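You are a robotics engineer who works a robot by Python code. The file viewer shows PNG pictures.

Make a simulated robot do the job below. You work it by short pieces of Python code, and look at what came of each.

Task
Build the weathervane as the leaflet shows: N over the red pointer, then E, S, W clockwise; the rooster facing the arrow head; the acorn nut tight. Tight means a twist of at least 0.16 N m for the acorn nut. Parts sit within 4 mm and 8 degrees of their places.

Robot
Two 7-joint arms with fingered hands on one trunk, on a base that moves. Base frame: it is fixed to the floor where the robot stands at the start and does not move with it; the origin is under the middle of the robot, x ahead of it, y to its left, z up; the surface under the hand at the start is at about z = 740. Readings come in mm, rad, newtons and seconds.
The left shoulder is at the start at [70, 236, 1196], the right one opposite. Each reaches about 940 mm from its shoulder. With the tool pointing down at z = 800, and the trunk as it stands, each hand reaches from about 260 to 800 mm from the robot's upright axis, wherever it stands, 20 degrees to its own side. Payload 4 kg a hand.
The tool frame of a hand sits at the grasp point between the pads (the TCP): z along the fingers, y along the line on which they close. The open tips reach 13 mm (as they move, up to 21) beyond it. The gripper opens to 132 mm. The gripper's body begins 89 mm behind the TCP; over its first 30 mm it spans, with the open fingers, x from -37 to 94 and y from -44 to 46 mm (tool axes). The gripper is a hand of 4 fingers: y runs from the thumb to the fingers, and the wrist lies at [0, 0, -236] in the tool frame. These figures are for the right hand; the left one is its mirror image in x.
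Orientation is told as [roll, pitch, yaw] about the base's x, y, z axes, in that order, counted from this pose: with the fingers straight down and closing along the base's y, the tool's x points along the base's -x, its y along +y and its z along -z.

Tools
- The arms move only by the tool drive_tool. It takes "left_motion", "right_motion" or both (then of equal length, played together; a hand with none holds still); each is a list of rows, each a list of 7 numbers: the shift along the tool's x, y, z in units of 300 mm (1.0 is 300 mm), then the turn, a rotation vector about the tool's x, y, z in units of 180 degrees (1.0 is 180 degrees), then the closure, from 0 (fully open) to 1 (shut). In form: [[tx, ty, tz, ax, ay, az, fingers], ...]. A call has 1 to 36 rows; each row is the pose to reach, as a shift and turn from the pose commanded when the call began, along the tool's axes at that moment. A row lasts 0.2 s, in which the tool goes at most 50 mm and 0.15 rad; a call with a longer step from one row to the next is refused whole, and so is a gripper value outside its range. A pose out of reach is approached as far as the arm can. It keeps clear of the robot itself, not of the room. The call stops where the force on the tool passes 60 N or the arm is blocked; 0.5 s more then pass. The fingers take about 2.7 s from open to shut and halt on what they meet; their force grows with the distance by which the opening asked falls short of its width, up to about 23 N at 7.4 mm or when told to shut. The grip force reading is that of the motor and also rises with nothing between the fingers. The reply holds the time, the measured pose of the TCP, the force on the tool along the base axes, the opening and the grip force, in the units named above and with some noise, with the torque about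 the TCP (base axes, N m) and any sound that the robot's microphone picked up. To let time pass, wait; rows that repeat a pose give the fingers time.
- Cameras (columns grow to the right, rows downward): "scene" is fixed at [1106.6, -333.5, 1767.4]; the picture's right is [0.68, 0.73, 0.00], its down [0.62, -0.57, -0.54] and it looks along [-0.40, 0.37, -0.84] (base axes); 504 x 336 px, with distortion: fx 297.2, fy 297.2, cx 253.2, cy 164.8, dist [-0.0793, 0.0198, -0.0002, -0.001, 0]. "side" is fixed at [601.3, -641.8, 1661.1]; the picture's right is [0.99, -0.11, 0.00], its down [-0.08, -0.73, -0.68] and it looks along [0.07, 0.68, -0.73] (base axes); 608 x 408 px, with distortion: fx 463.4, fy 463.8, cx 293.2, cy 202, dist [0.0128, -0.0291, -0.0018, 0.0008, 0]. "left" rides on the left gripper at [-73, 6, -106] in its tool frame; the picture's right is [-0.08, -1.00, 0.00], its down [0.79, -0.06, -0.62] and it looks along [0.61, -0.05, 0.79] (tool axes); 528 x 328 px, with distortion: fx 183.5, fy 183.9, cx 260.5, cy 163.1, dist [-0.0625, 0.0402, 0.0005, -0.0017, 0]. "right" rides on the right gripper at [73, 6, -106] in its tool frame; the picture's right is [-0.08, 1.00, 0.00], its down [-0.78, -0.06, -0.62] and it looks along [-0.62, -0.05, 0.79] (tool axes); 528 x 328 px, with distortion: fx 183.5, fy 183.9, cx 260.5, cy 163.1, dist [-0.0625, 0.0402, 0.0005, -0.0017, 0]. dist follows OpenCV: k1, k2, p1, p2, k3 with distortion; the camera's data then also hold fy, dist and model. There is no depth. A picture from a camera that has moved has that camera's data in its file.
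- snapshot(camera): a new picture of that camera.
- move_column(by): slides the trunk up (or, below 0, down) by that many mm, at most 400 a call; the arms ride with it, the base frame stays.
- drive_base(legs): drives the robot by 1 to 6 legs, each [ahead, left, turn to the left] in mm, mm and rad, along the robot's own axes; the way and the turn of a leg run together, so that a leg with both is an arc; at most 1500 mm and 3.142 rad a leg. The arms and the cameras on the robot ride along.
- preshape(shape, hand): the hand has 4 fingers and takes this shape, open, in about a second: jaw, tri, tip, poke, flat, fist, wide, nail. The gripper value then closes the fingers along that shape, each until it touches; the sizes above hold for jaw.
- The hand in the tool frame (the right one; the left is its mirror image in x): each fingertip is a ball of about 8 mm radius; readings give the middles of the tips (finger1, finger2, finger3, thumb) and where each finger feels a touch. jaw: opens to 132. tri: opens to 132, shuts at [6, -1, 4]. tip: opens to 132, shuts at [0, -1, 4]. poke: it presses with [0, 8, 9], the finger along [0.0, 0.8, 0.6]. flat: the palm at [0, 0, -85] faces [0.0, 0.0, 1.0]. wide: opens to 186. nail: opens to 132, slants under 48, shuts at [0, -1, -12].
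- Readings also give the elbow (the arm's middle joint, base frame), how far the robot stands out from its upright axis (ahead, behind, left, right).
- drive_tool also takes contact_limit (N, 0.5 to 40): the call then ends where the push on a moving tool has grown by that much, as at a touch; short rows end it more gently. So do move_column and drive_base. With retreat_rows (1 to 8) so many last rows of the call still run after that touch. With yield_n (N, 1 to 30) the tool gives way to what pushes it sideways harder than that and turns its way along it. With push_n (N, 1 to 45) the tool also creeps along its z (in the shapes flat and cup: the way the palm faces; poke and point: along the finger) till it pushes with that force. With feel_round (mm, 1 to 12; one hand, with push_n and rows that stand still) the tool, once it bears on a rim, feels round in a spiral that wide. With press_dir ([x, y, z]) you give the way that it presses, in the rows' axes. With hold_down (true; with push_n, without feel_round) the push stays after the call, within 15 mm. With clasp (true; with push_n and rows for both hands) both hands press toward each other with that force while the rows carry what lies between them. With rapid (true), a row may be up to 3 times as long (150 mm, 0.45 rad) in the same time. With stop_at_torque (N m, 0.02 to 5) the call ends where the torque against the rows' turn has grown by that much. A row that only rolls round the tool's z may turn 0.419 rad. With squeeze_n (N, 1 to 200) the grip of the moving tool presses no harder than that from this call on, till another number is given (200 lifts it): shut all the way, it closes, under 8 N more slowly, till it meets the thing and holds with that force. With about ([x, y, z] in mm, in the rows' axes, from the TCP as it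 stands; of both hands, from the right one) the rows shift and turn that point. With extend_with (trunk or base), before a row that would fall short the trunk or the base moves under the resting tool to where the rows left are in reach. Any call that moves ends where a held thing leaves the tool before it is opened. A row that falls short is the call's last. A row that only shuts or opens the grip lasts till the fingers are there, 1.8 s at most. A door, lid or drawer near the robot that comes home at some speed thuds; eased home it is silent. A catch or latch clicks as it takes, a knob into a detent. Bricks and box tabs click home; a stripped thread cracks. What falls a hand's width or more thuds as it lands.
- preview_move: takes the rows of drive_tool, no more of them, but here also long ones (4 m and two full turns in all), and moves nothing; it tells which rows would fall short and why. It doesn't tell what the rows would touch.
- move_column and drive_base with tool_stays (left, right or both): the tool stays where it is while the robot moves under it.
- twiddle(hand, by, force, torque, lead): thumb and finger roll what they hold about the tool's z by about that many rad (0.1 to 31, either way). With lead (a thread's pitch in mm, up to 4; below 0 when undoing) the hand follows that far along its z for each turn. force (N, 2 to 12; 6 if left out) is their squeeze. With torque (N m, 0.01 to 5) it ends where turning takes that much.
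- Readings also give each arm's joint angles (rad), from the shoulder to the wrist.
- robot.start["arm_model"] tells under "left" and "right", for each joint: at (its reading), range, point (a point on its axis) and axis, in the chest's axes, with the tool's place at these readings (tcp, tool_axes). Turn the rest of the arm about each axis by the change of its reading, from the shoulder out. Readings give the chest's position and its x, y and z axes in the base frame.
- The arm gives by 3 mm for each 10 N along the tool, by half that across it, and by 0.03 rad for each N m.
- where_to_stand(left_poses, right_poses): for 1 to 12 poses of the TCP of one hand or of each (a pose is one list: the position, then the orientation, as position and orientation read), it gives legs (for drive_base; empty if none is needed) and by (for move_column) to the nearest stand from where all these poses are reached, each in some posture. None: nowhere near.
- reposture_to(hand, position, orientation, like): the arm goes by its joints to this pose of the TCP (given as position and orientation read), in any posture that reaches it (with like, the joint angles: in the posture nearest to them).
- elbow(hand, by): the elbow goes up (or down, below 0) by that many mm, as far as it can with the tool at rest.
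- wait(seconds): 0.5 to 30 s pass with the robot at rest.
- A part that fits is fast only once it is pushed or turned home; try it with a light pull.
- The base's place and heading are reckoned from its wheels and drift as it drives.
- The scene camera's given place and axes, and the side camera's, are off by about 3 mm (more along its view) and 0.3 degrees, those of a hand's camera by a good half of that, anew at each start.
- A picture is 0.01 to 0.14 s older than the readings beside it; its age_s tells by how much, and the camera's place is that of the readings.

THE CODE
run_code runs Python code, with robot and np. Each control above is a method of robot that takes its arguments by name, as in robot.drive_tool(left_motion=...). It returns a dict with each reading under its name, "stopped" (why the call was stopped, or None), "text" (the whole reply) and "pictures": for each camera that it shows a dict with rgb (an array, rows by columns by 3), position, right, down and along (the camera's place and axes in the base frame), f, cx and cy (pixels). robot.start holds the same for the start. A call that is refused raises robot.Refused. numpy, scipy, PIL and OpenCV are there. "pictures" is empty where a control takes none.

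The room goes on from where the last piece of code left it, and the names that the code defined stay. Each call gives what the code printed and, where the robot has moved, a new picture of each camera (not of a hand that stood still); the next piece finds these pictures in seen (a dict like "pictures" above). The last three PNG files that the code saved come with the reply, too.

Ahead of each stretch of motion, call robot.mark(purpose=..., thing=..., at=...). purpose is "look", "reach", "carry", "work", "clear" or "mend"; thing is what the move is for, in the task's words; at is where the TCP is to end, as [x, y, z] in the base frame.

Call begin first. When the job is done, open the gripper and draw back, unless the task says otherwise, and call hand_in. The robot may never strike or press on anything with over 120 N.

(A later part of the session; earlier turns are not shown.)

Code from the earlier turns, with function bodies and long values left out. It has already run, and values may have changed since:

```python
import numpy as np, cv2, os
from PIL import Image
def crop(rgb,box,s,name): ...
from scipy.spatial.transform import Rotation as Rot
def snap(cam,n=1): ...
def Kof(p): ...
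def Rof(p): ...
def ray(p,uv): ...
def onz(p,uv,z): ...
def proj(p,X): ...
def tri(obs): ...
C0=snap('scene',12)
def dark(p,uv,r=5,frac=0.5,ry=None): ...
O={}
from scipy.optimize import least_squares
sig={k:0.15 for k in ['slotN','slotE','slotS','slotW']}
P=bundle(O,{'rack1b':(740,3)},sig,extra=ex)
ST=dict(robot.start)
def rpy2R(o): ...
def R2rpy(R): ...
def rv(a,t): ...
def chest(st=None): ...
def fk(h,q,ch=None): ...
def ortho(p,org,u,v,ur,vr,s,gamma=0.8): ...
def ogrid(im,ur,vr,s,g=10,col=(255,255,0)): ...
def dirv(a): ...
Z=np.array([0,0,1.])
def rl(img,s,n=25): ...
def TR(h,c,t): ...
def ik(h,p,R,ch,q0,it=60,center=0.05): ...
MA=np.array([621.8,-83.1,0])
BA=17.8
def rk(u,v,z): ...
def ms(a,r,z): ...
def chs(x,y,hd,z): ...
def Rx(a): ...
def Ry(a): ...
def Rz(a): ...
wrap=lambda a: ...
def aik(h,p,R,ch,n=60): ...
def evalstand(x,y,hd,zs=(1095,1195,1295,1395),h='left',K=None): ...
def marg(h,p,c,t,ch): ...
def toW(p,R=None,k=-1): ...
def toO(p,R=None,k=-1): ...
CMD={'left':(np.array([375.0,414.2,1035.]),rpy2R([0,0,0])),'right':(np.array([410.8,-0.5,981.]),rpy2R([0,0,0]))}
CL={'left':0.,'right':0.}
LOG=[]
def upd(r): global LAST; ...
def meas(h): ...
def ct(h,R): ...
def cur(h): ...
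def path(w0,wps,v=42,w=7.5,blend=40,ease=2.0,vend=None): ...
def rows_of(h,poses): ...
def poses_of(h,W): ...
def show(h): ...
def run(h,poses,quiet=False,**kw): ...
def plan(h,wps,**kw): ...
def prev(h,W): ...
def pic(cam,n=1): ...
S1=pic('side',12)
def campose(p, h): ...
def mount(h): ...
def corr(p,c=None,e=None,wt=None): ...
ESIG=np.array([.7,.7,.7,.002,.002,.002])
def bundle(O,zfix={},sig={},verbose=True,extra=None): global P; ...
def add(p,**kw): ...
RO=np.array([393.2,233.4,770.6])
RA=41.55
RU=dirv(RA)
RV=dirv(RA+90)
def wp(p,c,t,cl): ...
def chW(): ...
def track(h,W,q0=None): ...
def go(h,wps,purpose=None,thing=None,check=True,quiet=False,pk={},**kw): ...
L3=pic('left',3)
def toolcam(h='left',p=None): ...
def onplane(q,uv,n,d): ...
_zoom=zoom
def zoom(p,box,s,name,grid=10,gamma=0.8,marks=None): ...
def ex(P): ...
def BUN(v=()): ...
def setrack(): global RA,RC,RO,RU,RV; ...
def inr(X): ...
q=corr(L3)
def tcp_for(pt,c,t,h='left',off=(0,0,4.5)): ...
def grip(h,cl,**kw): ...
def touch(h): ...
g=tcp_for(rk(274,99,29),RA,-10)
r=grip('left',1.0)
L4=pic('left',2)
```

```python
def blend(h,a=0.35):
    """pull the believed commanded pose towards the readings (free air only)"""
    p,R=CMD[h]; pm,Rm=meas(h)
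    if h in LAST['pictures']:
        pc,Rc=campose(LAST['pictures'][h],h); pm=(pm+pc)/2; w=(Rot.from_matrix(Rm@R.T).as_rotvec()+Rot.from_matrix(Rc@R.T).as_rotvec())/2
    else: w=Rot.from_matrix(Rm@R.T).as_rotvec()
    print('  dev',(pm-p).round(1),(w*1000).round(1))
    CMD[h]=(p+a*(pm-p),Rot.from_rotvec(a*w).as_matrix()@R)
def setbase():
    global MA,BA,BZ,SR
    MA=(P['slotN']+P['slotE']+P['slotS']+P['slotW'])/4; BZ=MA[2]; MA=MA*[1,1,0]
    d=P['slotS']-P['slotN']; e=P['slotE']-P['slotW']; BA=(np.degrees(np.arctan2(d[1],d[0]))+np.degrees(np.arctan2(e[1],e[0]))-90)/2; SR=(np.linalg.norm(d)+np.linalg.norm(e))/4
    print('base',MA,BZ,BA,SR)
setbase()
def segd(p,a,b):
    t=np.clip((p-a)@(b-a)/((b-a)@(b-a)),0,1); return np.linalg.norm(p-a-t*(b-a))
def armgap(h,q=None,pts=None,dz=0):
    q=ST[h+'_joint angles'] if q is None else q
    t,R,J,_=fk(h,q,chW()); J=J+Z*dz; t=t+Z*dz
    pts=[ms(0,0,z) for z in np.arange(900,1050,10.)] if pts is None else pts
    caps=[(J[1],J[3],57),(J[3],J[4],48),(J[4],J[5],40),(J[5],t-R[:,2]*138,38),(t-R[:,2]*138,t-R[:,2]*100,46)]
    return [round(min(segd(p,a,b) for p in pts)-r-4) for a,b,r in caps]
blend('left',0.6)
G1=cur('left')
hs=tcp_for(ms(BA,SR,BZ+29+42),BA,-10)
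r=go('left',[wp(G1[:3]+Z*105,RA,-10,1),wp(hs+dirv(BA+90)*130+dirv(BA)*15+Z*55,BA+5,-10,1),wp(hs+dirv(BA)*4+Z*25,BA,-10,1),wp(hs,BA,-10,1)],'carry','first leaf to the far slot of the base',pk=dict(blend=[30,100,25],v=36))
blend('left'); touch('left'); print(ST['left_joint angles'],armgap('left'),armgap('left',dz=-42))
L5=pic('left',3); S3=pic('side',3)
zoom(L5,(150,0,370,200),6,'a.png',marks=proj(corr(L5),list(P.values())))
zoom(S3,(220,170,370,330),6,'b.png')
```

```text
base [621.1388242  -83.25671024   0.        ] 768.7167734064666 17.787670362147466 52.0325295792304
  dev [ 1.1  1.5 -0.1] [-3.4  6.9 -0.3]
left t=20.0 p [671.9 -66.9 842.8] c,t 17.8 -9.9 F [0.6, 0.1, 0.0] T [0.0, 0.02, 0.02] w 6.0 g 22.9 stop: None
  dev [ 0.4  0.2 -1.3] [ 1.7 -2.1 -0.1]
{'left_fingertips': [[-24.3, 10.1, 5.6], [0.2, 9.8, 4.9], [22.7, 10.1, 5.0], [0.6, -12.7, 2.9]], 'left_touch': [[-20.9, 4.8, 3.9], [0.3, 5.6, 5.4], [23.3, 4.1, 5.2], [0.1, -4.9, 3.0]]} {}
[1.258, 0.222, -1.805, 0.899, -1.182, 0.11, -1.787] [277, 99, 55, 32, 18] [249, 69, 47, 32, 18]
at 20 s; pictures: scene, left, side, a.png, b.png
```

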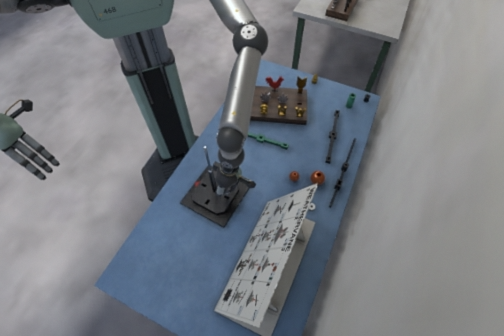

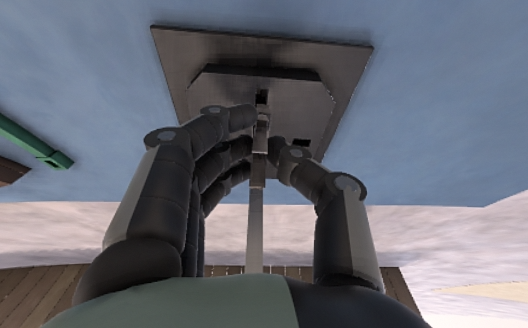

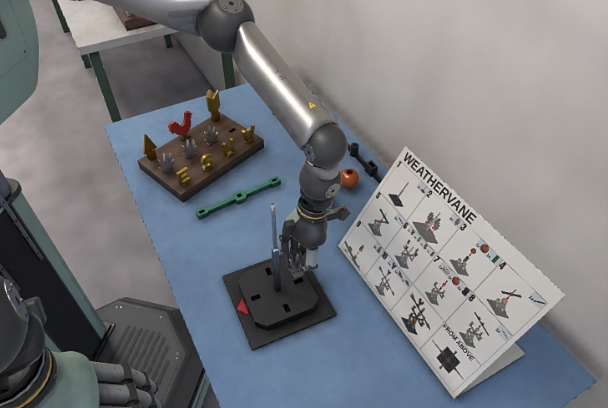

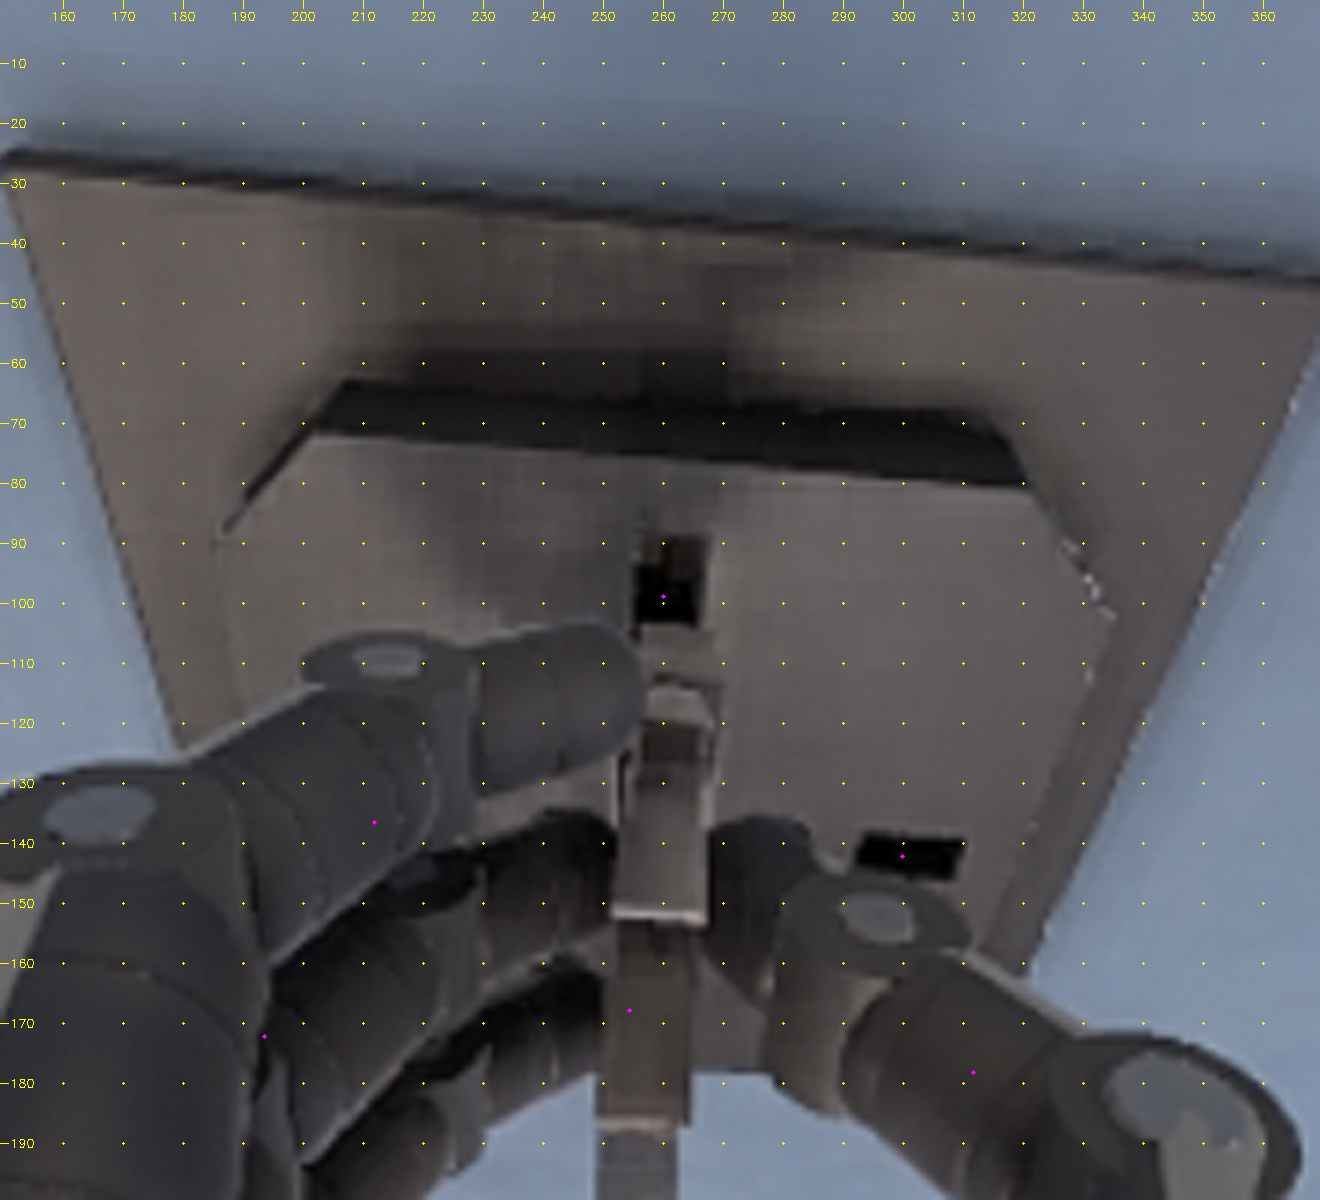

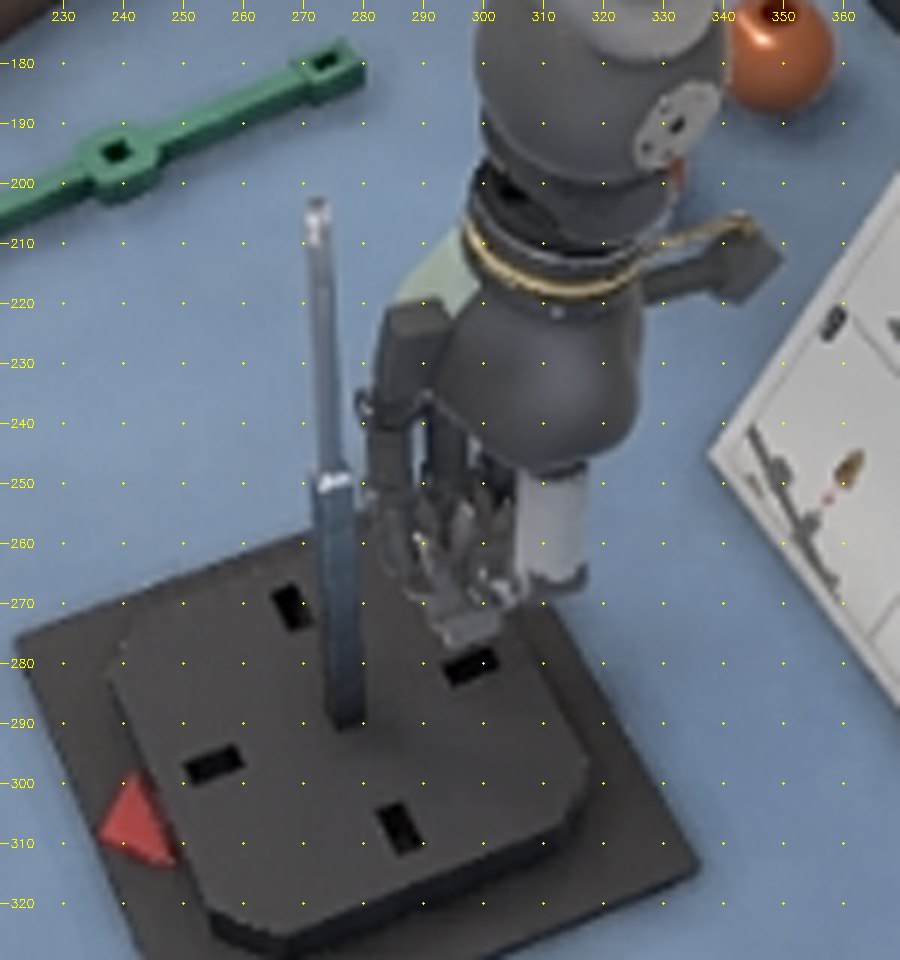

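```python
from scipy.ndimage import map_coordinates
def edgepts(p,segs,search=3.,mask=None,step=2.5,e=None,thr=4.):
    q=corr(p,e=e); img=p['f32']; out=[]
    img=(img/255.)**2.2*255 if False else img
    for si,(A,B) in enumerate(segs):
        A=np.array(A,float);B=np.array(B,float)
        if min((A-q['position'])@q['along'],(B-q['position'])@q['along'])<30: continue
        ab=proj(q,[A,B]); L=np.linalg.norm(ab[1]-ab[0])
        if not 3<L<1500: continue
        n=int(np.clip(L/step,2,30)); m=min(.3,2./L)
        for s in np.linspace(m,1-m,n):
            X=A+(B-A)*s; u2=proj(q,[X,X+(B-A)*1e-3]); u=u2[0]; t=u2[1]-u; t/=np.linalg.norm(t); nn=np.array([-t[1],t[0]])
            if not(5<u[0]<img.shape[1]-5 and 4<u[1]<img.shape[0]-4): continue
            if mask is not None and mask(u): continue
            d=np.arange(-search-1,search+1.01,.25)
            pr=np.stack([np.mean([map_coordinates(img[...,c],[u[1]+d*nn[1]+k*t[1],u[0]+d*nn[0]+k*t[0]],order=1) for k in(-1,0,1)],0) for c in range(3)],1)
            g=np.linalg.norm(pr[4:]-pr[:-4],axis=1); dd=d[2:-2]; i=np.argmax(g*np.exp(-.5*(dd/(search*.9))**2))
            if g[i]<thr or i<2 or i>len(g)-3: continue
            j=slice(max(i-3,0),i+4); w=np.clip(g[j]-.5*g[i],0,None); o=(dd[j]*w).sum()/w.sum()
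            out.append((X,u+o*nn,nn,si))
    return out
def edgefit(p,segs,mask=None,pts=(),search=(3.,1.5),name=None,box=None,s=4):
    e=np.zeros(6)
    for sr in search:
        E=edgepts(p,segs,sr,mask,e=e)
        X=np.array([a[0] for a in E]);U=np.array([a[1] for a in E]);N=np.array([a[2] for a in E])
        def res(e):
            q=corr(p,e=e); r=[((proj(q,X)-U)*N).sum(1)/.5,e/(ESIG*[1.5,1.5,1.5,1,1,1])]
            for Xp,uv in pts: r.append((proj(q,Xp)[0]-uv)/.25)
            return np.concatenate(r)
        e=least_squares(res,e,loss='soft_l1',x_scale=ESIG).x
    p['e']=e; r=res(e)[:len(X)]*.5
    print('edgefit n',len(X),'rms %.2f'%np.sqrt(np.mean(r**2)),'e',e[:3].round(1),(e[3:]*1e3).round(1),'per seg',{si:round(float(np.median(r[[a[3]==si for a in E]])),1) for si in sorted(set(a[3] for a in E))})
    if name: zoom(p,box,s,name,marks=proj(corr(p),X),grid=20)
    return e
def tcpof(p,e=None):
    """true-frame tool pose that goes with this picture"""
    q=corr(p,e=e); t=toolcam(p['cam']); R=Rof(q).T@Rof(t); return q['position']-R@t['position'],R
def loop(pts): return [(pts[i],pts[(i+1)%len(pts)]) for i in range(len(pts))]
def bs(a,b,z): return MA+dirv(BA)*a+dirv(BA+90)*b+Z*z
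def inb(X): X=np.array(X)-MA; return np.array([X@dirv(BA),X@dirv(BA+90),X[2]]).round(2)
def racksegs(): return loop([rk(0.2,0,0),rk(307.8,0,0),rk(307.8,198,0),rk(0.2,198,0)])
def fmask(u): return (u[1]>98 and 95<u[0]<400) or u[1]>230
add(L5,pl2=(150.3,26.6),slotW=dark(L5,(301.2,142.2),11,ry=6))
q=corr(L5)
for nm,uv in [('slot',(255.9,88.3)),('slot',(267.5,88.7)),('slot',(266.6,104)),('slot',(255.0,104)),('W',(293.2,138.2)),('W',(310.4,139.2)),('W',(308.5,146.2)),('W',(292,145)),('c',(202,71.3)),('c',(321,81)),('c',(186,89)),('c',(335,102))]: print(nm,inb(onz(q,uv,BZ)))
for k in ('pl1','pl2','pl3','pl4'): print(inb(P[k]))
ur=(-110,110);vr=(-110,110)
ims=[ogrid(ortho(p,ms(0,0,BZ),dirv(BA),dirv(BA+90),ur,vr,3,.6),ur,vr,3,20) for p in (S1,L5)]
Image.fromarray(np.hstack(ims)).save('a.png')
edgefit(L4,racksegs(),fmask,name='b.png',box=(100,40,420,200),s=4)
```

```text
slot [ 62.28   4.45 768.72]
slot [ 62.81  -6.38 768.72]
slot [ 46.91  -7.12 768.72]
slot [ 45.93   4.4  768.72]
W [  5.58 -42.6  768.72]
W [  5.94 -63.15 768.72]
W [ -5.21 -63.91 768.72]
W [ -5.11 -43.36 768.72]
c [ 74.15  52.57 768.72]
c [ 74.47 -54.01 768.72]
c [ 56.6   70.25 768.72]
c [ 55.38 -74.41 768.72]
[-100.68   99.23  744.29]
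[ 98.7   99.11 744.36]
[ 99.89 -98.26 744.54]
[-98.9  -99.52 744.33]
edgefit n 32 rms 0.27 e [-0.1  0.2  0. ] [-0.1  0.2 -0.7] per seg {1: -0.1, 2: 0.0}
at 20 s; pictures: a.png, b.png
```

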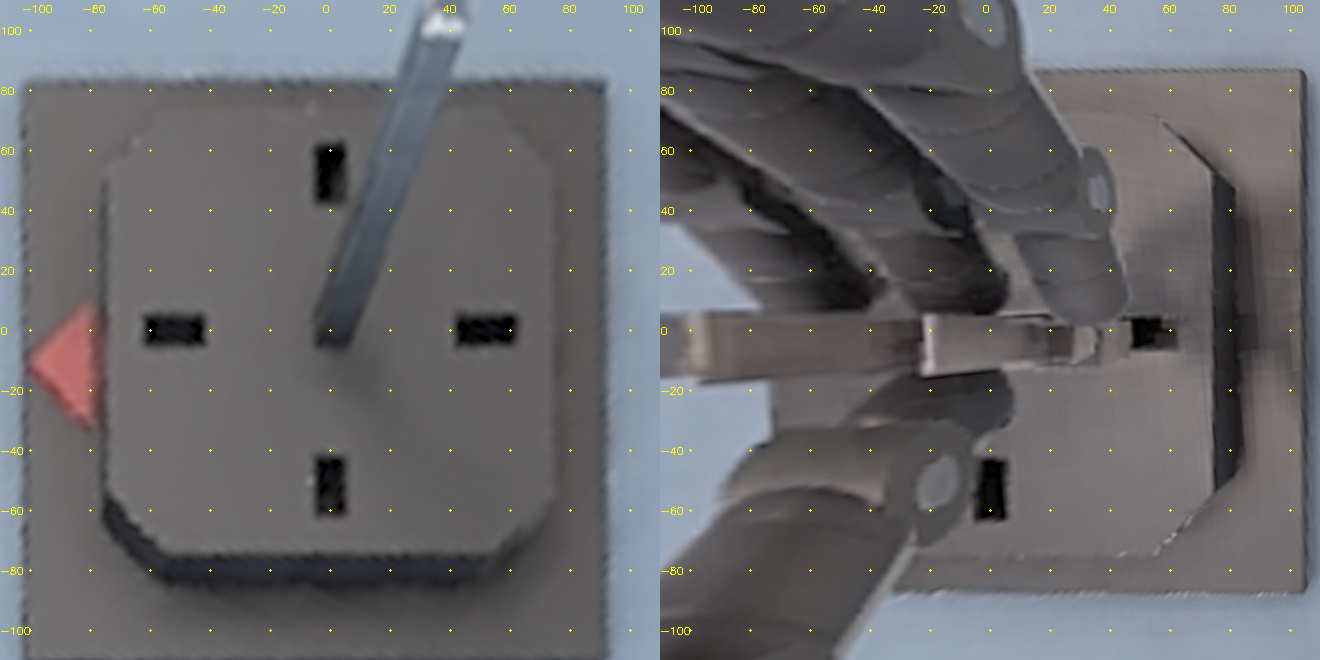

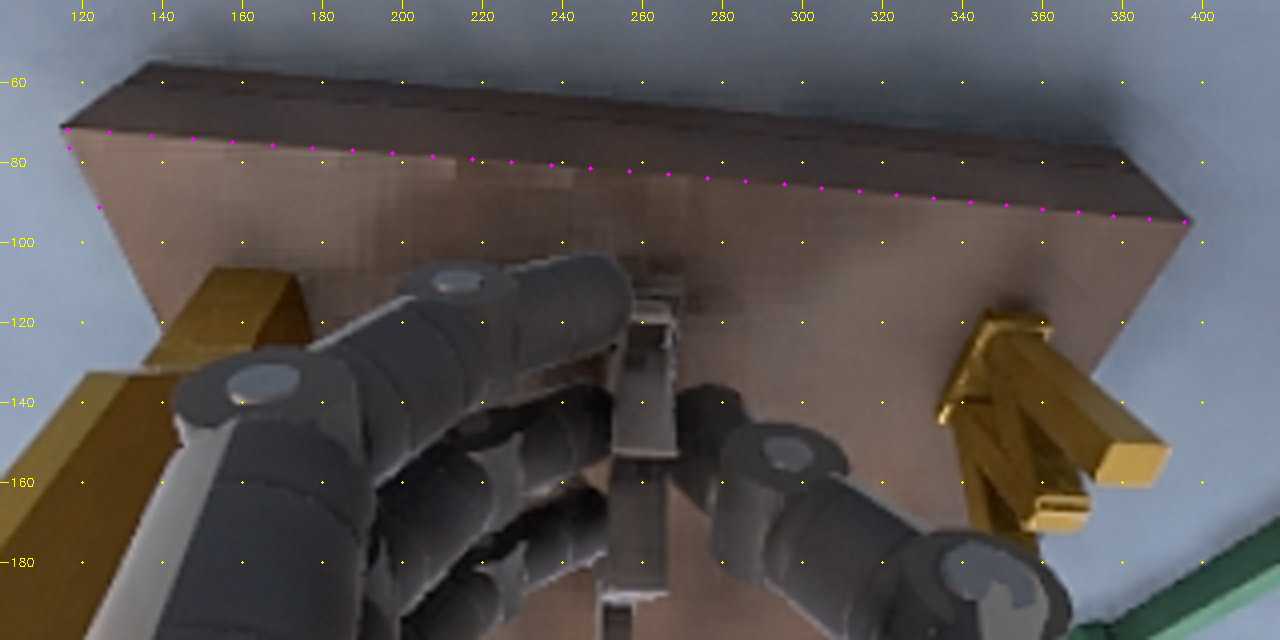

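```python
add(L4,rack4=(114.2,70.8),rack2=(397.6,95.2),rack4b=(136.7,54.8),rack2b=(379,76.5),W2=(382.5,155.5))
add(L5,pl3=(373.4,46.7))
O['rack4b']=[O['rack4b'][0],O['rack4b'][-1]]
BUN(['pl2','pl3','slotW','rack2','rack4','W2','rack4b']); setrack(); setbase()
def rect(c,a,la,lb): 
    u=dirv(a);v=dirv(a+90); return [c+u*la*i+v*lb*j for i,j in((1,1),(1,-1),(-1,-1),(-1,1))]
def basesegs(slots='NESW'):
    az={'S':0,'E':90,'N':180,'W':270}; S=loop(rect(ms(0,0,BZ-24.5),BA,99.5,99.5))
    S+=[(bs(74.6*np.cos(a)-52*np.sin(a)*s,74.6*np.sin(a)+52*np.cos(a)*s,BZ),bs(74.6*np.cos(a),74.6*np.sin(a),BZ)) for a in np.radians([0,90,180,270]) for s in (1,-1)]
    for k in slots: S+=loop(rect(ms(BA+az[k],SR,BZ),BA+az[k],10.3,5.35))
    return S
def fmask(u): return (u[1]>101 and 95<u[0]<280) or (u[1]>146 and 95<u[0]<400) or u[1]>230
edgefit(L4,racksegs(),fmask); edgefit(L5,basesegs('SW'),fmask)
p4,R4=tcpof(L4); p5,R5=tcpof(L5)
foot=R4.T@(rk(274,99,0)-p4); print('foot in tool',foot.round(2),'up',(R4.T@Z).round(3))
print('foot now',inb(p5+R5@foot),'up now',(R5@R4.T@Z@np.stack([dirv(BA),dirv(BA+90),Z],1)).round(3),'yaw',np.degrees(np.arctan2(*(R5@R4.T@RU)[1::-1]))-BA)
q=corr(L5); fr=(p5+R5@foot-MA)@dirv(BA)
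for nm,uv,dr in [('tab L',(256,103.7),9.8),('tab R',(265.6,104),9.8),('foot R',(269.6,113),14),('top L',(249,186.7),0),('top R',(264.6,187.2),0),('lobe L',(251.6,151.6),17),('lobe R',(267.4,152.3),17)]: print(nm,inb(onplane(q,uv,dirv(BA),MA@dirv(BA)+fr+dr)))
print('tcp',inb(p5),inb(cur('left')[:3]))
q=corr(L4)
for nm,uv,dr in [('foot R',(269.3,113.5),14),('top L',(249.8,188.3),0),('top R',(266,188.3),0),('lobe L',(252.6,152.6),17),('lobe R',(268.6,153.3),17)]: print(nm,inr(onplane(q,uv,RU,RO@RU+274+dr)))
```

```text
side [-0.5 -0.3 -2.3] [-0.25 -0.25  0.06]; scene [ 0.5  0.9 -3.1] [0.23 0.01 0.07]; left [1.3 1.1 0.9] [-0.11  0.09  0.04]; right [ 1.1 -0.5  2.8] [-0.08 -0.04 -0.03]; 
WT [(array([-0.5, -1.9]), np.float64(0.46))]
e [(array([-0.1, -0.2,  0.2]), array([ 0. , -0.4, -0.4])), (array([0.1, 0.1, 0.1]), array([-0.3,  0.1,  0.4])), (array([ 0. ,  0.5, -0.2]), array([-0.4,  0.6, -1.2]))]
slotW [ 637.2 -133.   768.7] [0.  0.1 0.  0. ]
pl2 [684.9  40.8 744.4] [0.7 0.5 0.4 0.3 0.1]
pl3 [ 746.9 -147.4  744.6] [0.6 0.2 0.5 0.8 0.2]
rack2 [623.2 436.7 771.6] [1.  0.6 0.5 0.5 0.4 0.1]
W2 [595.5 444.5 819.8] [0.4 0.1 0.3 0.5 0.4 0.1]
rack4 [491.8 585.5 771.5] [0.1 0.4 0.5 0.2]
rack4b [491.8 585.3 740.6] [0.4 0.3]
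rack 41.446282153652945 [392.35069902 233.18196935 771.50803144] 307.4780511199981 198.44717564216893
base [621.29866432 -83.58004341   0.        ] 768.7343992728129 17.76864221562969 52.048282834522624
edgefit n 36 rms 0.26 e [-0.1 -0.2  0.4] [ 0.   0.  -0.3] per seg {0: -0.0, 1: -0.1, 2: -0.0}
edgefit n 140 rms 0.66 e [-0.3 -0.8  0.7] [0.  1.1 0.4] per seg {0: -0.7, 1: 0.5, 3: 0.3, 4: -0.1, 5: -0.2, 10: -0.6, 12: 1.0, 13: 0.6, 15: -0.1, 16: 0.2, 17: -1.7, 18: 0.4, 19: 0.8}
foot in tool [-4.96  0.61 32.25] up [ 0.181  0.002 -0.984]
foot now [ 52.81   1.16 808.29] up now [-0.009  0.003  1.   ] yaw 0.13479148001494323
tab L [ 62.61   4.4  795.23]
tab R [ 62.61  -3.61 794.53]
foot R [ 66.81  -6.   814.24]
top L [ 52.81   5.89 871.36]
top R [ 52.81  -3.3  871.12]
lobe L [ 69.81   5.6  859.32]
lobe R [ 69.81  -3.32 859.08]
tcp [5.3460e+01 5.9000e-01 8.4091e+02] [5.3210e+01 5.0000e-01 8.4368e+02]
foot R [288.   92.    6.4]
top L [274.  103.   63.8]
top R [274.   93.4  63.2]
lobe L [291.  102.6  51.2]
lobe R [291.   93.6  50.9]
at 20 s; pictures: none, as the robot has not moved
```

```python
def line(h,d,step,cl=None,hold=0):
    p,R=toW(*CMD[h]); d=np.array(d,float); n=max(1,int(np.ceil(np.linalg.norm(d)/step))); cl=CL[h] if cl is None else cl
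    return [(p+d*(i+1)/n,R,cl) for i in range(n)]+[(p+d,R,cl)]*hold
def offs(h,ds,cl=None):
    p,R=toW(*CMD[h]); cl=CL[h] if cl is None else cl
    return [(p+np.array(d,float),R,cl) for d in ds]
def extra():
    print('   ',[l for l in LAST['text'].split('\n') if any(w in l for w in('mean force','sound','click','hear','thud','push','felt','stop','note')) and not l.startswith('right_')])
d=-dirv(BA)*0.8-dirv(BA+90)*0.5
robot.mark(purpose='carry',thing='first leaf into its slot',at=[float(a) for a in toO(cur('left')[:3]+d-Z*40)])
zs=[5,10,15,20,24,27,29.5,32,34.5,37,39,40.5,41.5,41.5,41.5]
r=run('left',offs('left',[d*min(1,z/10)-Z*z for z in zs]),contact_limit=10); extra(); touch('left')
print(r['text'][:400])
```

```text
left t=22.2 p [670.7 -68.8 820.5] c,t 17.8 -9.9 F [0.9, 0.4, 2.4] T [0.0, -0.02, 0.02] w 5.9 g 22.4 stop: stopped in row 9 (left hand): the force on the tool changed by as much as was asked; the commanded pose now lies on the row's line, as far along as the tool got
    ["stopped in row 9 (left hand): the force on the tool changed by as much as was asked; the commanded pose now lies on the row's line, as far along as the tool got"]
{'left_fingertips': [[-24.3, 10.1, 5.6], [0.2, 9.8, 4.9], [22.7, 10.1, 5.0], [0.6, -12.7, 2.9]], 'left_touch': [[-20.9, 4.5, 3.9], [0.0, 4.0, 5.0], [22.9, 4.2, 5.2], [0.1, -4.6, 2.6]]} {}
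clock: 22.2
left_position: [670.7, -72.3, 820.5]
left_orientation: [0.001, 0.173, 0.303]
left_contact_force: [0.9, 0.4, 2.4]
left_torque: [0.0, -0.02, 0.02]
left_width: 5.9
left_grip_force: 22.4
left_shape: jaw
left_fingertips: [[-24.3, 10.1, 5.6], [0.2, 9.8, 4.9], [22.7, 10.1, 5.0], [0.6, -12.7, 2.9]]
left_touch: [[-20.9, 4.5, 3.9], [0.0, 4.0, 5.0], [22.9, 4.2, 5.2], [0.1, -4.6, 2.6]]
left_joint
at 22 s; pictures: scene, left, side
```

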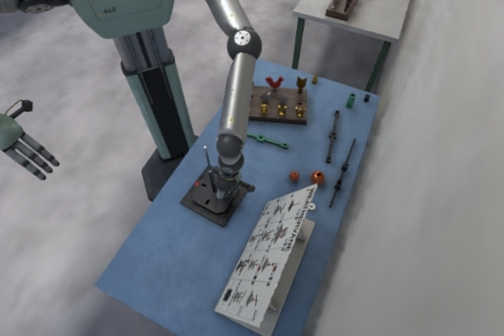

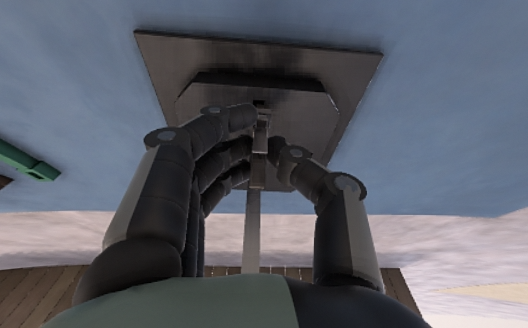

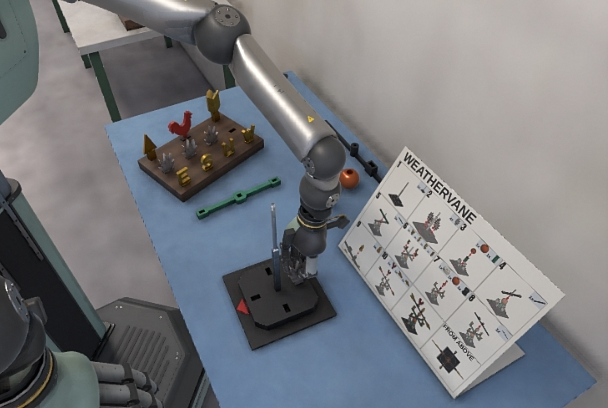

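```python
L6=pic('left',4); S4=pic('side',4)
edgefit(L6,basesegs('')[:12],fmask)
p6,R6=tcpof(L6); print('foot now',inb(p6+R6@foot),'tcp',inb(p6))
sl=rect(ms(BA,SR,BZ),BA,10.3,5.35)
a=zoom(L6,(235,80,290,135),12,None,gamma=0.55,marks=proj(corr(L6),sl)); b=zoom(L5,(235,80,290,135),12,None,gamma=0.55,marks=proj(corr(L5),sl))
Image.fromarray(np.hstack([b,a])).save('a.png')
a=zoom(S3,(278,245,318,295),14,None,gamma=0.55); b=zoom(S4,(278,245,318,295),14,None,gamma=0.55)
Image.fromarray(np.hstack([a,b])).save('b.png')
```

```text
edgefit n 113 rms 0.61 e [ 0.3 -1.4  1.7] [-0.1 -0.2 -1.7] per seg {0: -0.1, 1: 0.4, 3: 0.0, 4: -0.3, 5: -0.3, 10: -0.6}
foot now [ 51.59  -1.7  784.84] tcp [ 52.29  -2.4  817.46]
at 22 s; pictures: a.png, b.png
```

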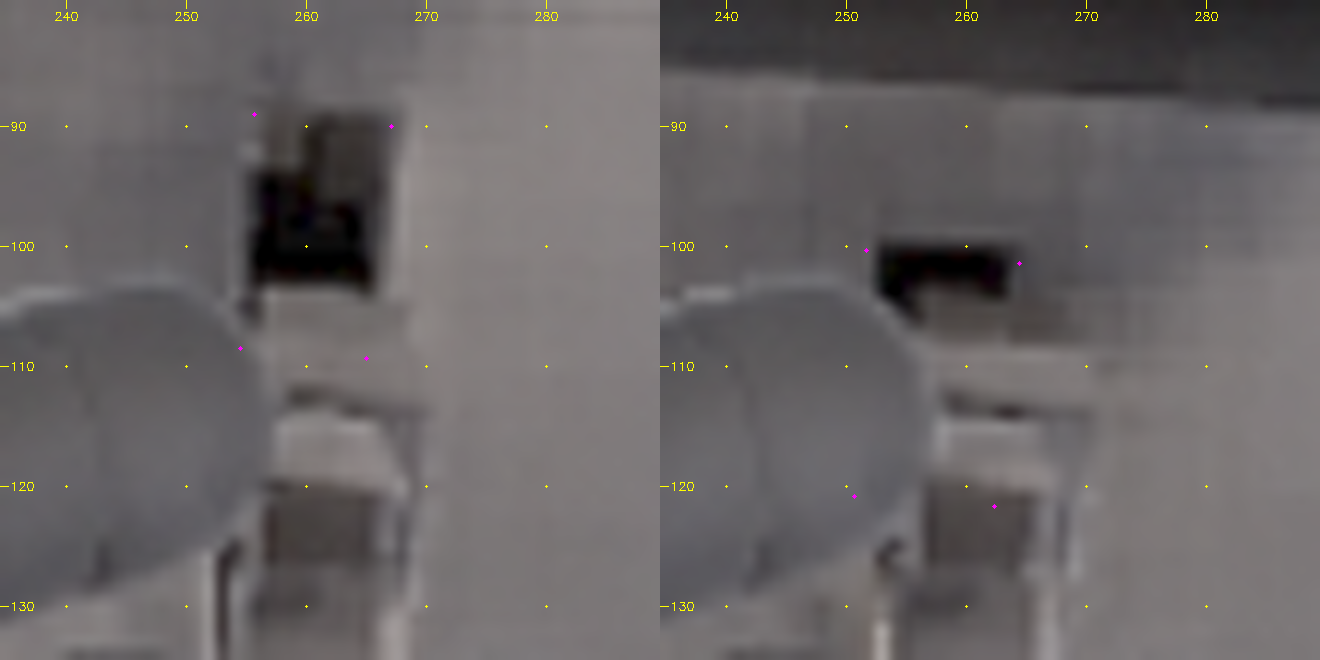

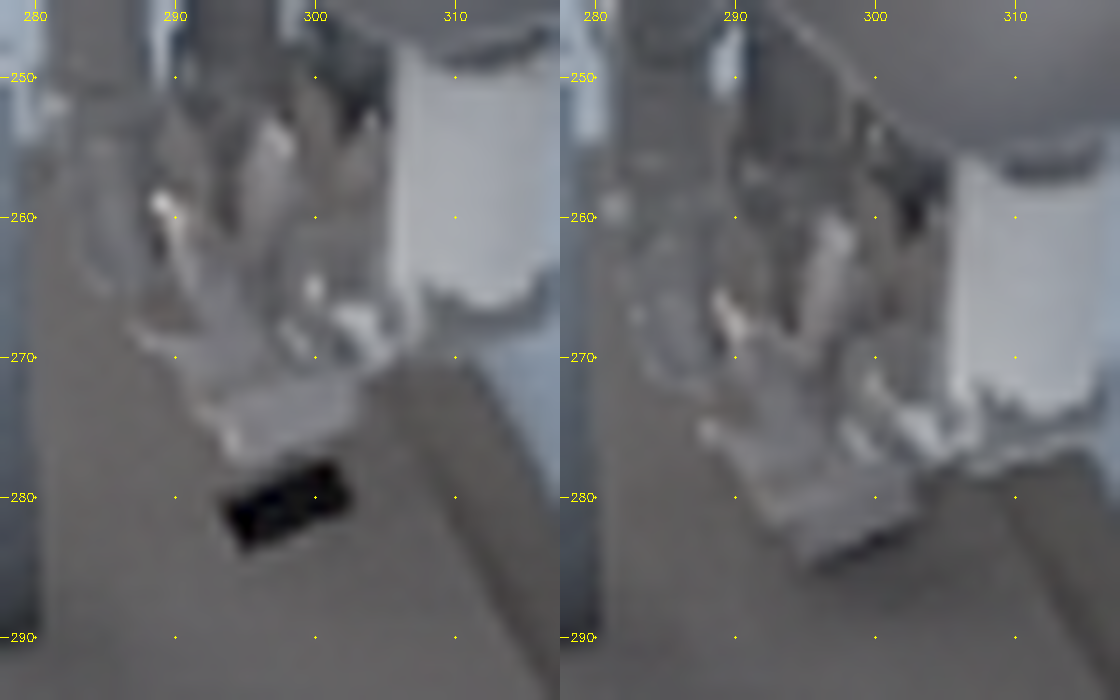

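```python
q=corr(L6)
for nm,uv in [('slot L',(252.4,99.6)),('slot R',(264.6,100.2)),('tab L',(256.3,103.8)),('tab R',(268.4,104.3))]: print(nm,inb(onz(q,uv,BZ)))
uv=dark(S4,(232,130),4,ry=3); print(uv,inr(onz(corr(S4),uv,RO[2])))
ur=(35,70);vr=(-5,45)
ims=[ogrid(ortho(p,bs(0,b,z),dirv(BA),Z,ur,vr,12,.55),ur,vr,12,5) for p,b,z in ((S3,-5.5,BZ+23.4),(S4,-8,BZ))]
ur=(255,295);vr=(80,130)
ims.append(ogrid(ortho(S4,RO,RU,RV,ur,vr,12,.7),ur,vr,12,5))
Image.fromarray(np.hstack(ims)).save('a.png')
print([ (l['left_position'],l['left_orientation'],l['left_joint angles']) for l in LOG[-2:]])
print(campose(L5,'left')[0],campose(L6,'left')[0])
```

```text
slot L [ 63.13   4.81 768.73]
slot R [ 63.47  -5.37 768.73]
tab L [ 59.53   1.33 768.73]
tab R [ 59.97  -8.95 768.73]
(np.float64(231.7836023056061), np.float64(130.00556819696047)) [273.4  98.6   0. ]
[([672.1, -70.2, 842.8], [0.001, 0.172, 0.303], [1.258, 0.222, -1.805, 0.899, -1.182, 0.11, -1.787]), ([670.7, -72.3, 820.5], [0.001, 0.173, 0.303], [1.223, 0.171, -1.833, 0.798, -1.147, 0.134, -1.826])]
[672.02638793 -70.32300665 842.00327608] [672.05377941 -73.08496491 819.61255459]
at 22 s; pictures: a.png
```

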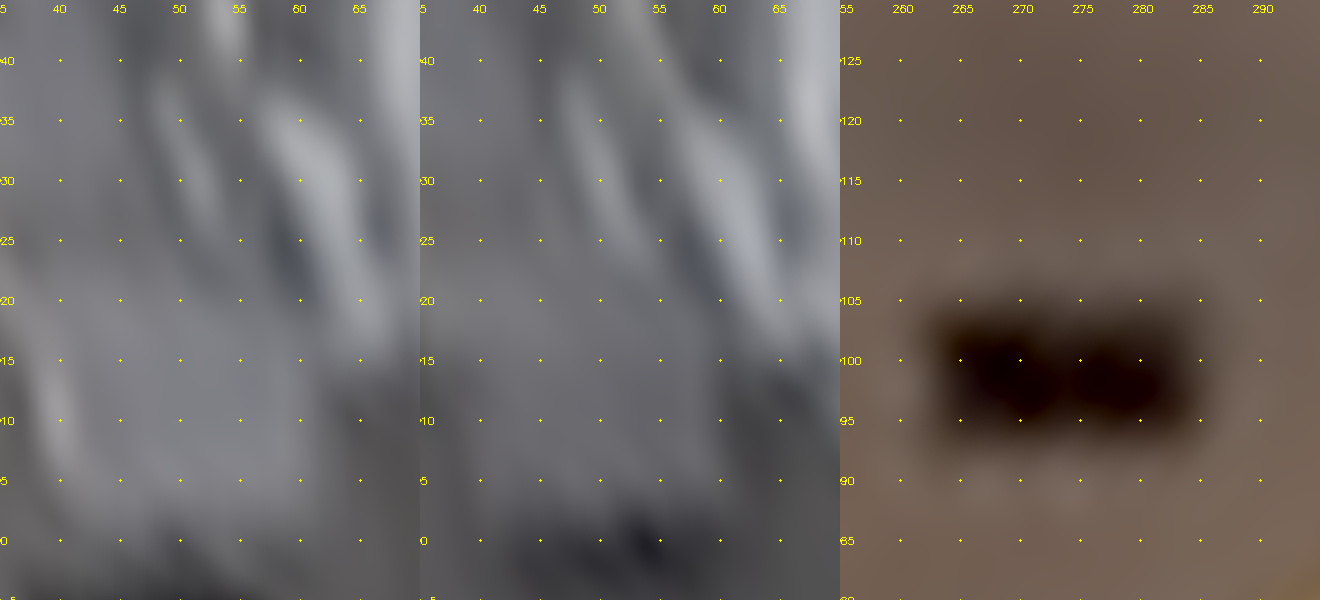

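```python
d=dirv(BA)*2.6+dirv(BA+90)*3.3
robot.mark(purpose='mend',thing='first leaf into its slot',at=[float(a) for a in toO(cur('left')[:3]+d-Z*17)])
r=run('left',offs('left',[d*.4+Z*1.8,d+Z*1.8,d+Z*.5]+[d-Z*z for z in (1.5,3.5,6,9,12,14,16,17.5,18.5,18.5,18.5)]),contact_limit=10); extra()
L7=pic('left',4)
edgefit(L7,basesegs('')[:12],fmask)
p7,R7=tcpof(L7); print('foot now',inb(p7+R7@foot),'tcp',inb(p7))
zoom(L7,(235,80,290,135),10,'a.png',gamma=0.55,marks=proj(corr(L7),sl))
```

```text
left t=25.2 p [672.7 -64.6 801.9] c,t 17.8 -9.9 F [0.4, -0.1, 5.2] T [-0.03, 0.02, -0.03] w 6.0 g 23.3 stop: None
    ['left_mean force: [0.48, -0.23, 5.55]']
edgefit n 103 rms 0.61 e [2.6 1.9 2.7] [ 19.9 -11.4   3.8] per seg {0: -0.6, 1: 0.8, 3: 0.4, 4: 0.3, 5: -0.1, 10: -0.6}
foot now [ 54.4    0.85 768.21] tcp [5.4410e+01 3.0000e-02 8.0084e+02]
at 25 s; pictures: scene, left, side, a.png
```

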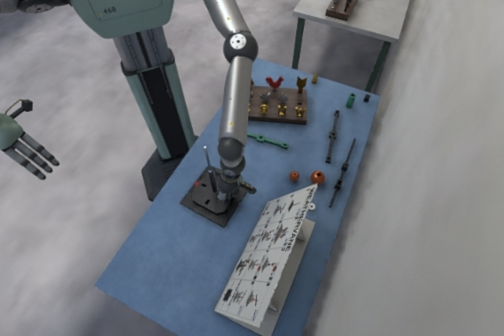

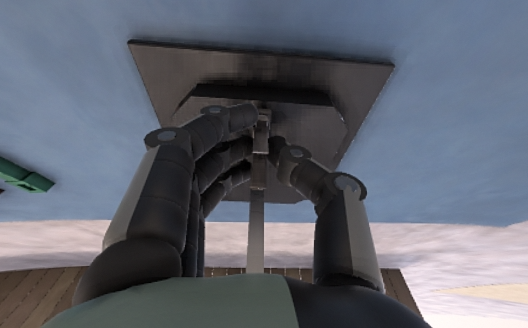

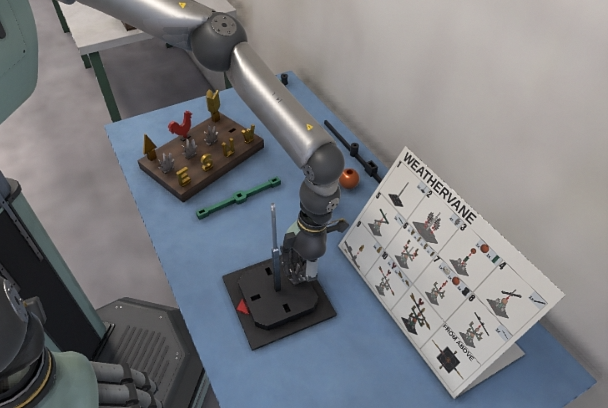

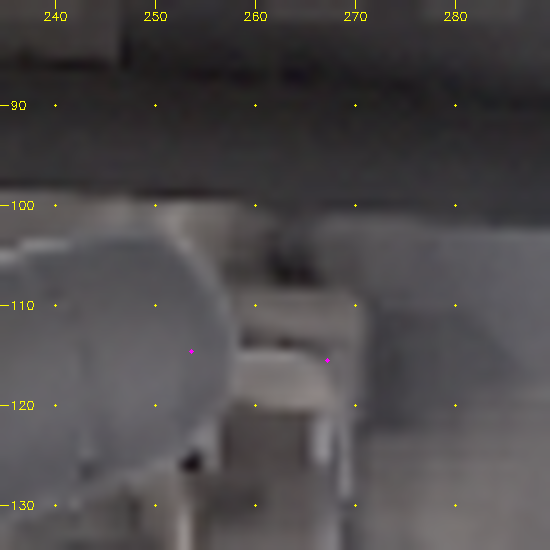

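```python
def press(h,n,d=-Z,rows=4,**kw):
    p,R=toW(*CMD[h]); r=run(h,[(p,R,CL[h])]*rows,push_n=n,press_dir=[float(a) for a in R.T@np.array(d,float)],**kw); extra(); return r
robot.mark(purpose='work',thing='first leaf: press home and pull lightly',at=[float(a) for a in toO(cur('left')[:3])])
r=press('left',15,rows=5)
print(r['text'].split('left_position')[0], r['text'].split('chest axes')[1][80:])
```

```text
left t=26.6 p [671.6 -66.6 802.5] c,t 17.8 -9.9 F [-0.9, 0.4, 13.6] T [-0.02, 0.06, 0.03] w 6.1 g 23.0 stop: None
    ['left_mean force: [-0.75, -0.35, 12.67]']
clock: 26.6
at 27 s; pictures: scene, side
```

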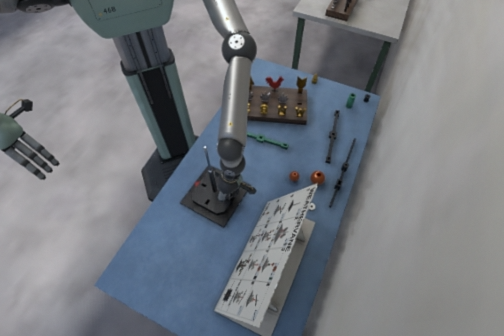

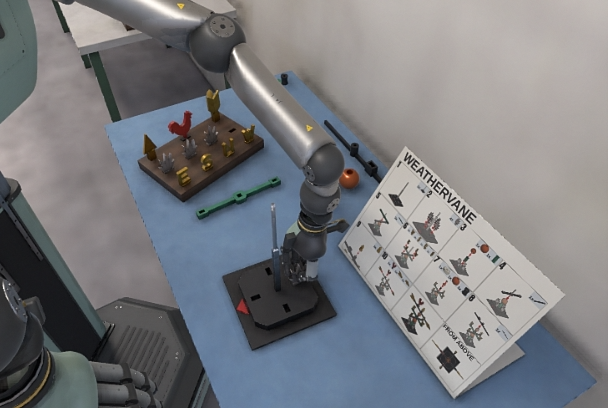

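```python
r=run('left',offs('left',[Z*z for z in (2,4,5.1,5.1,5.1,5.1)])); extra(); touch('left')
```

```text
left t=27.9 p [673.2 -65.2 803.3] c,t 17.8 -10.0 F [0.4, -0.3, 2.7] T [0.0, 0.06, 0.05] w 6.1 g 22.8 stop: None
    ['left_mean force: [0.07, -0.38, 3.11]']
{'left_fingertips': [[-24.3, 10.1, 5.6], [0.2, 9.8, 4.9], [22.7, 10.1, 5.0], [0.6, -12.7, 2.9]], 'left_touch': [[-20.9, 5.6, 3.7], [-0.5, 4.5, 5.4], [24.0, 4.2, 4.8], [0.0, -5.7, 2.8]]} {}
at 28 s; pictures: scene, side
```

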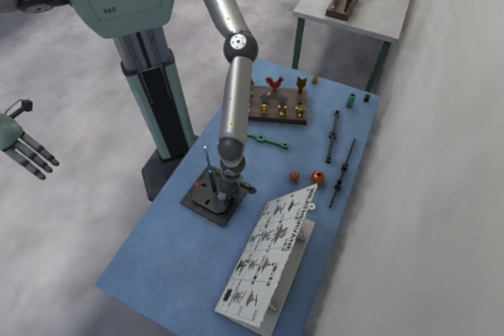

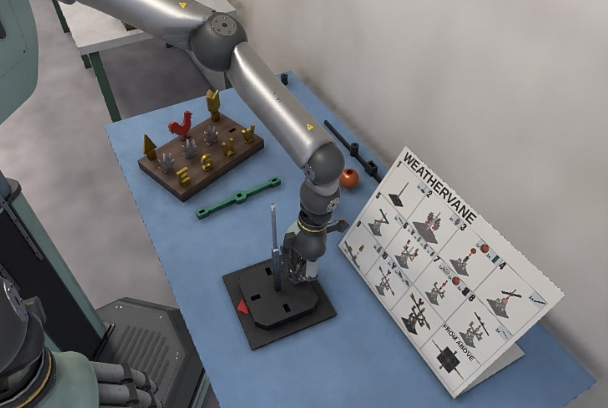

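```python
r=run('left',offs('left',[Z*z for z in (1.5,3,3,3,3)])); extra()
```

```text
left t=29.0 p [673.1 -63.3 804. ] c,t 17.8 -9.9 F [0.0, -0.9, -0.8] T [-0.06, 0.0, -0.02] w 5.7 g 22.9 stop: None
    ['left_mean force: [-0.29, -1.98, -0.63]']
at 29 s; pictures: scene, side
```

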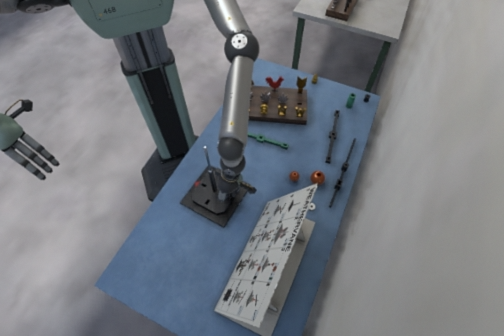

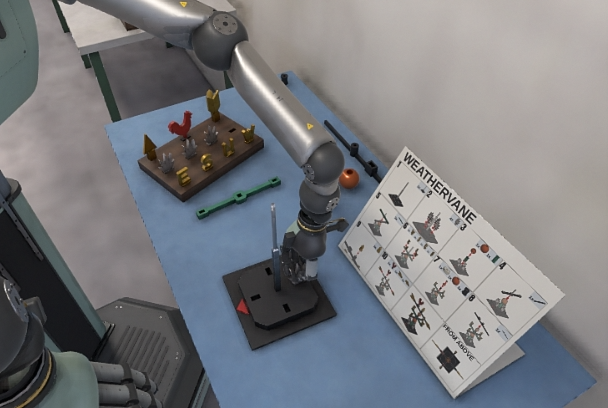

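```python
r=run('left',offs('left',[Z*z for z in (1,2,2,2,2)])); extra()
L8=pic('left',3)
a=zoom(L7,(215,70,310,135),7,None,gamma=0.55); b=zoom(L8,(215,70,310,135),7,None,gamma=0.55)
Image.fromarray(np.hstack([a,b])).save('a.png')
```

```text
left t=30.1 p [672.1 -65.1 805.7] c,t 17.8 -9.7 F [-0.4, 0.2, -1.6] T [-0.04, -0.03, -0.04] w 6.2 g 22.6 stop: None
    ['left_mean force: [0.4, -0.61, -0.96]']
at 30 s; pictures: scene, side, a.png
```

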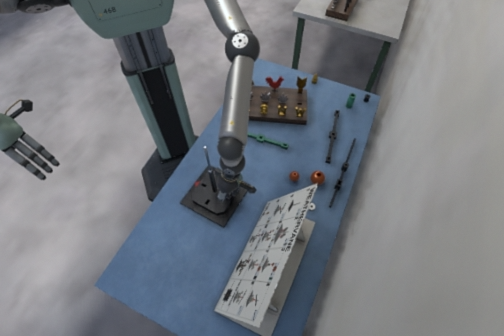

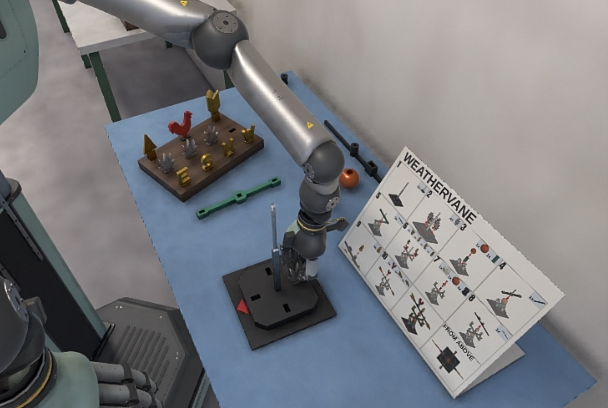

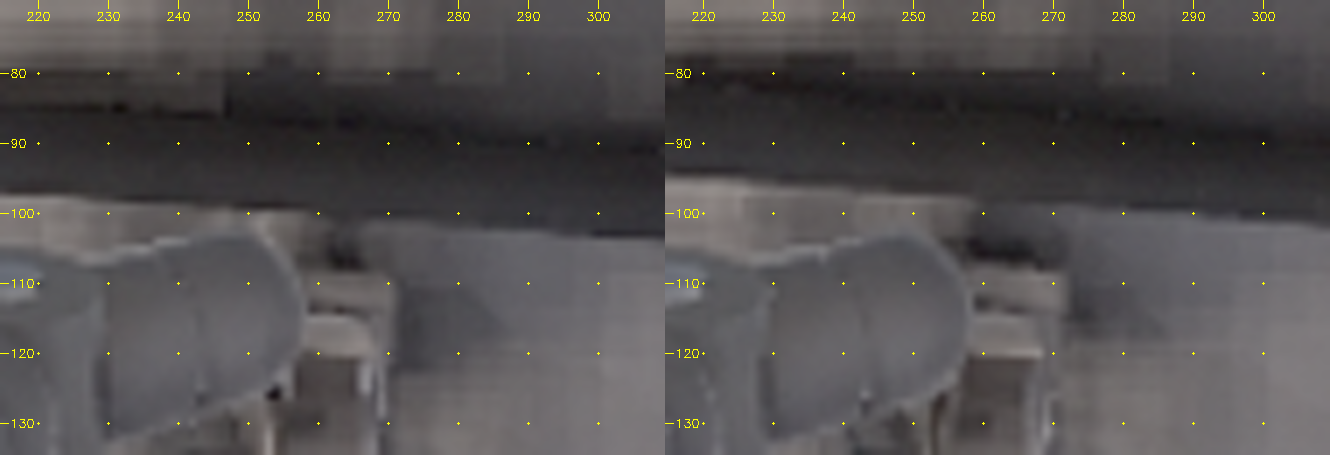

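```python
robot.mark(purpose='mend',thing='first leaf: lift clear and press home again',at=[float(a) for a in toO(cur('left')[:3]-Z*3)])
r=run('left',offs('left',[Z*z for z in (5,12,17,18)]))
r=press('left',28,rows=6,feel_round=3); print(r['text'].split('left_position')[0], r['text'].split('chest axes')[1][80:]); touch('left')
L9=pic('left',3)
a=zoom(L7,(215,70,310,135),7,None,gamma=0.55); b=zoom(L9,(215,70,310,135),7,None,gamma=0.55)
Image.fromarray(np.hstack([a,b])).save('a.png')
```

```text
left t=31.3 p [672.8 -64.8 823.1] c,t 17.9 -9.8 F [-1.0, -0.4, -0.9] T [-0.02, 0.0, 0.0] w 6.3 g 23.5 stop: None
left t=49.5 p [673.1 -65.6 802.6] c,t 17.7 -10.1 F [-1.1, -1.1, 5.1] T [-0.01, 0.01, -0.01] w 6.8 g 22.5 stop: None
    ['left_mean force: [0.19, -0.39, 4.56]']
clock: 49.5
 
{'left_fingertips': [[-23.0, 10.2, 4.2], [0.8, 9.3, 4.2], [22.8, 8.4, 3.8], [0.6, -12.7, 2.9]], 'left_touch': [[-21.2, 5.1, 4.1], [0.0, 4.5, 3.9], [23.2, 3.8, 3.2], [0.0, -6.1, 3.7]]} {}
at 50 s; pictures: scene, left, side, a.png
```

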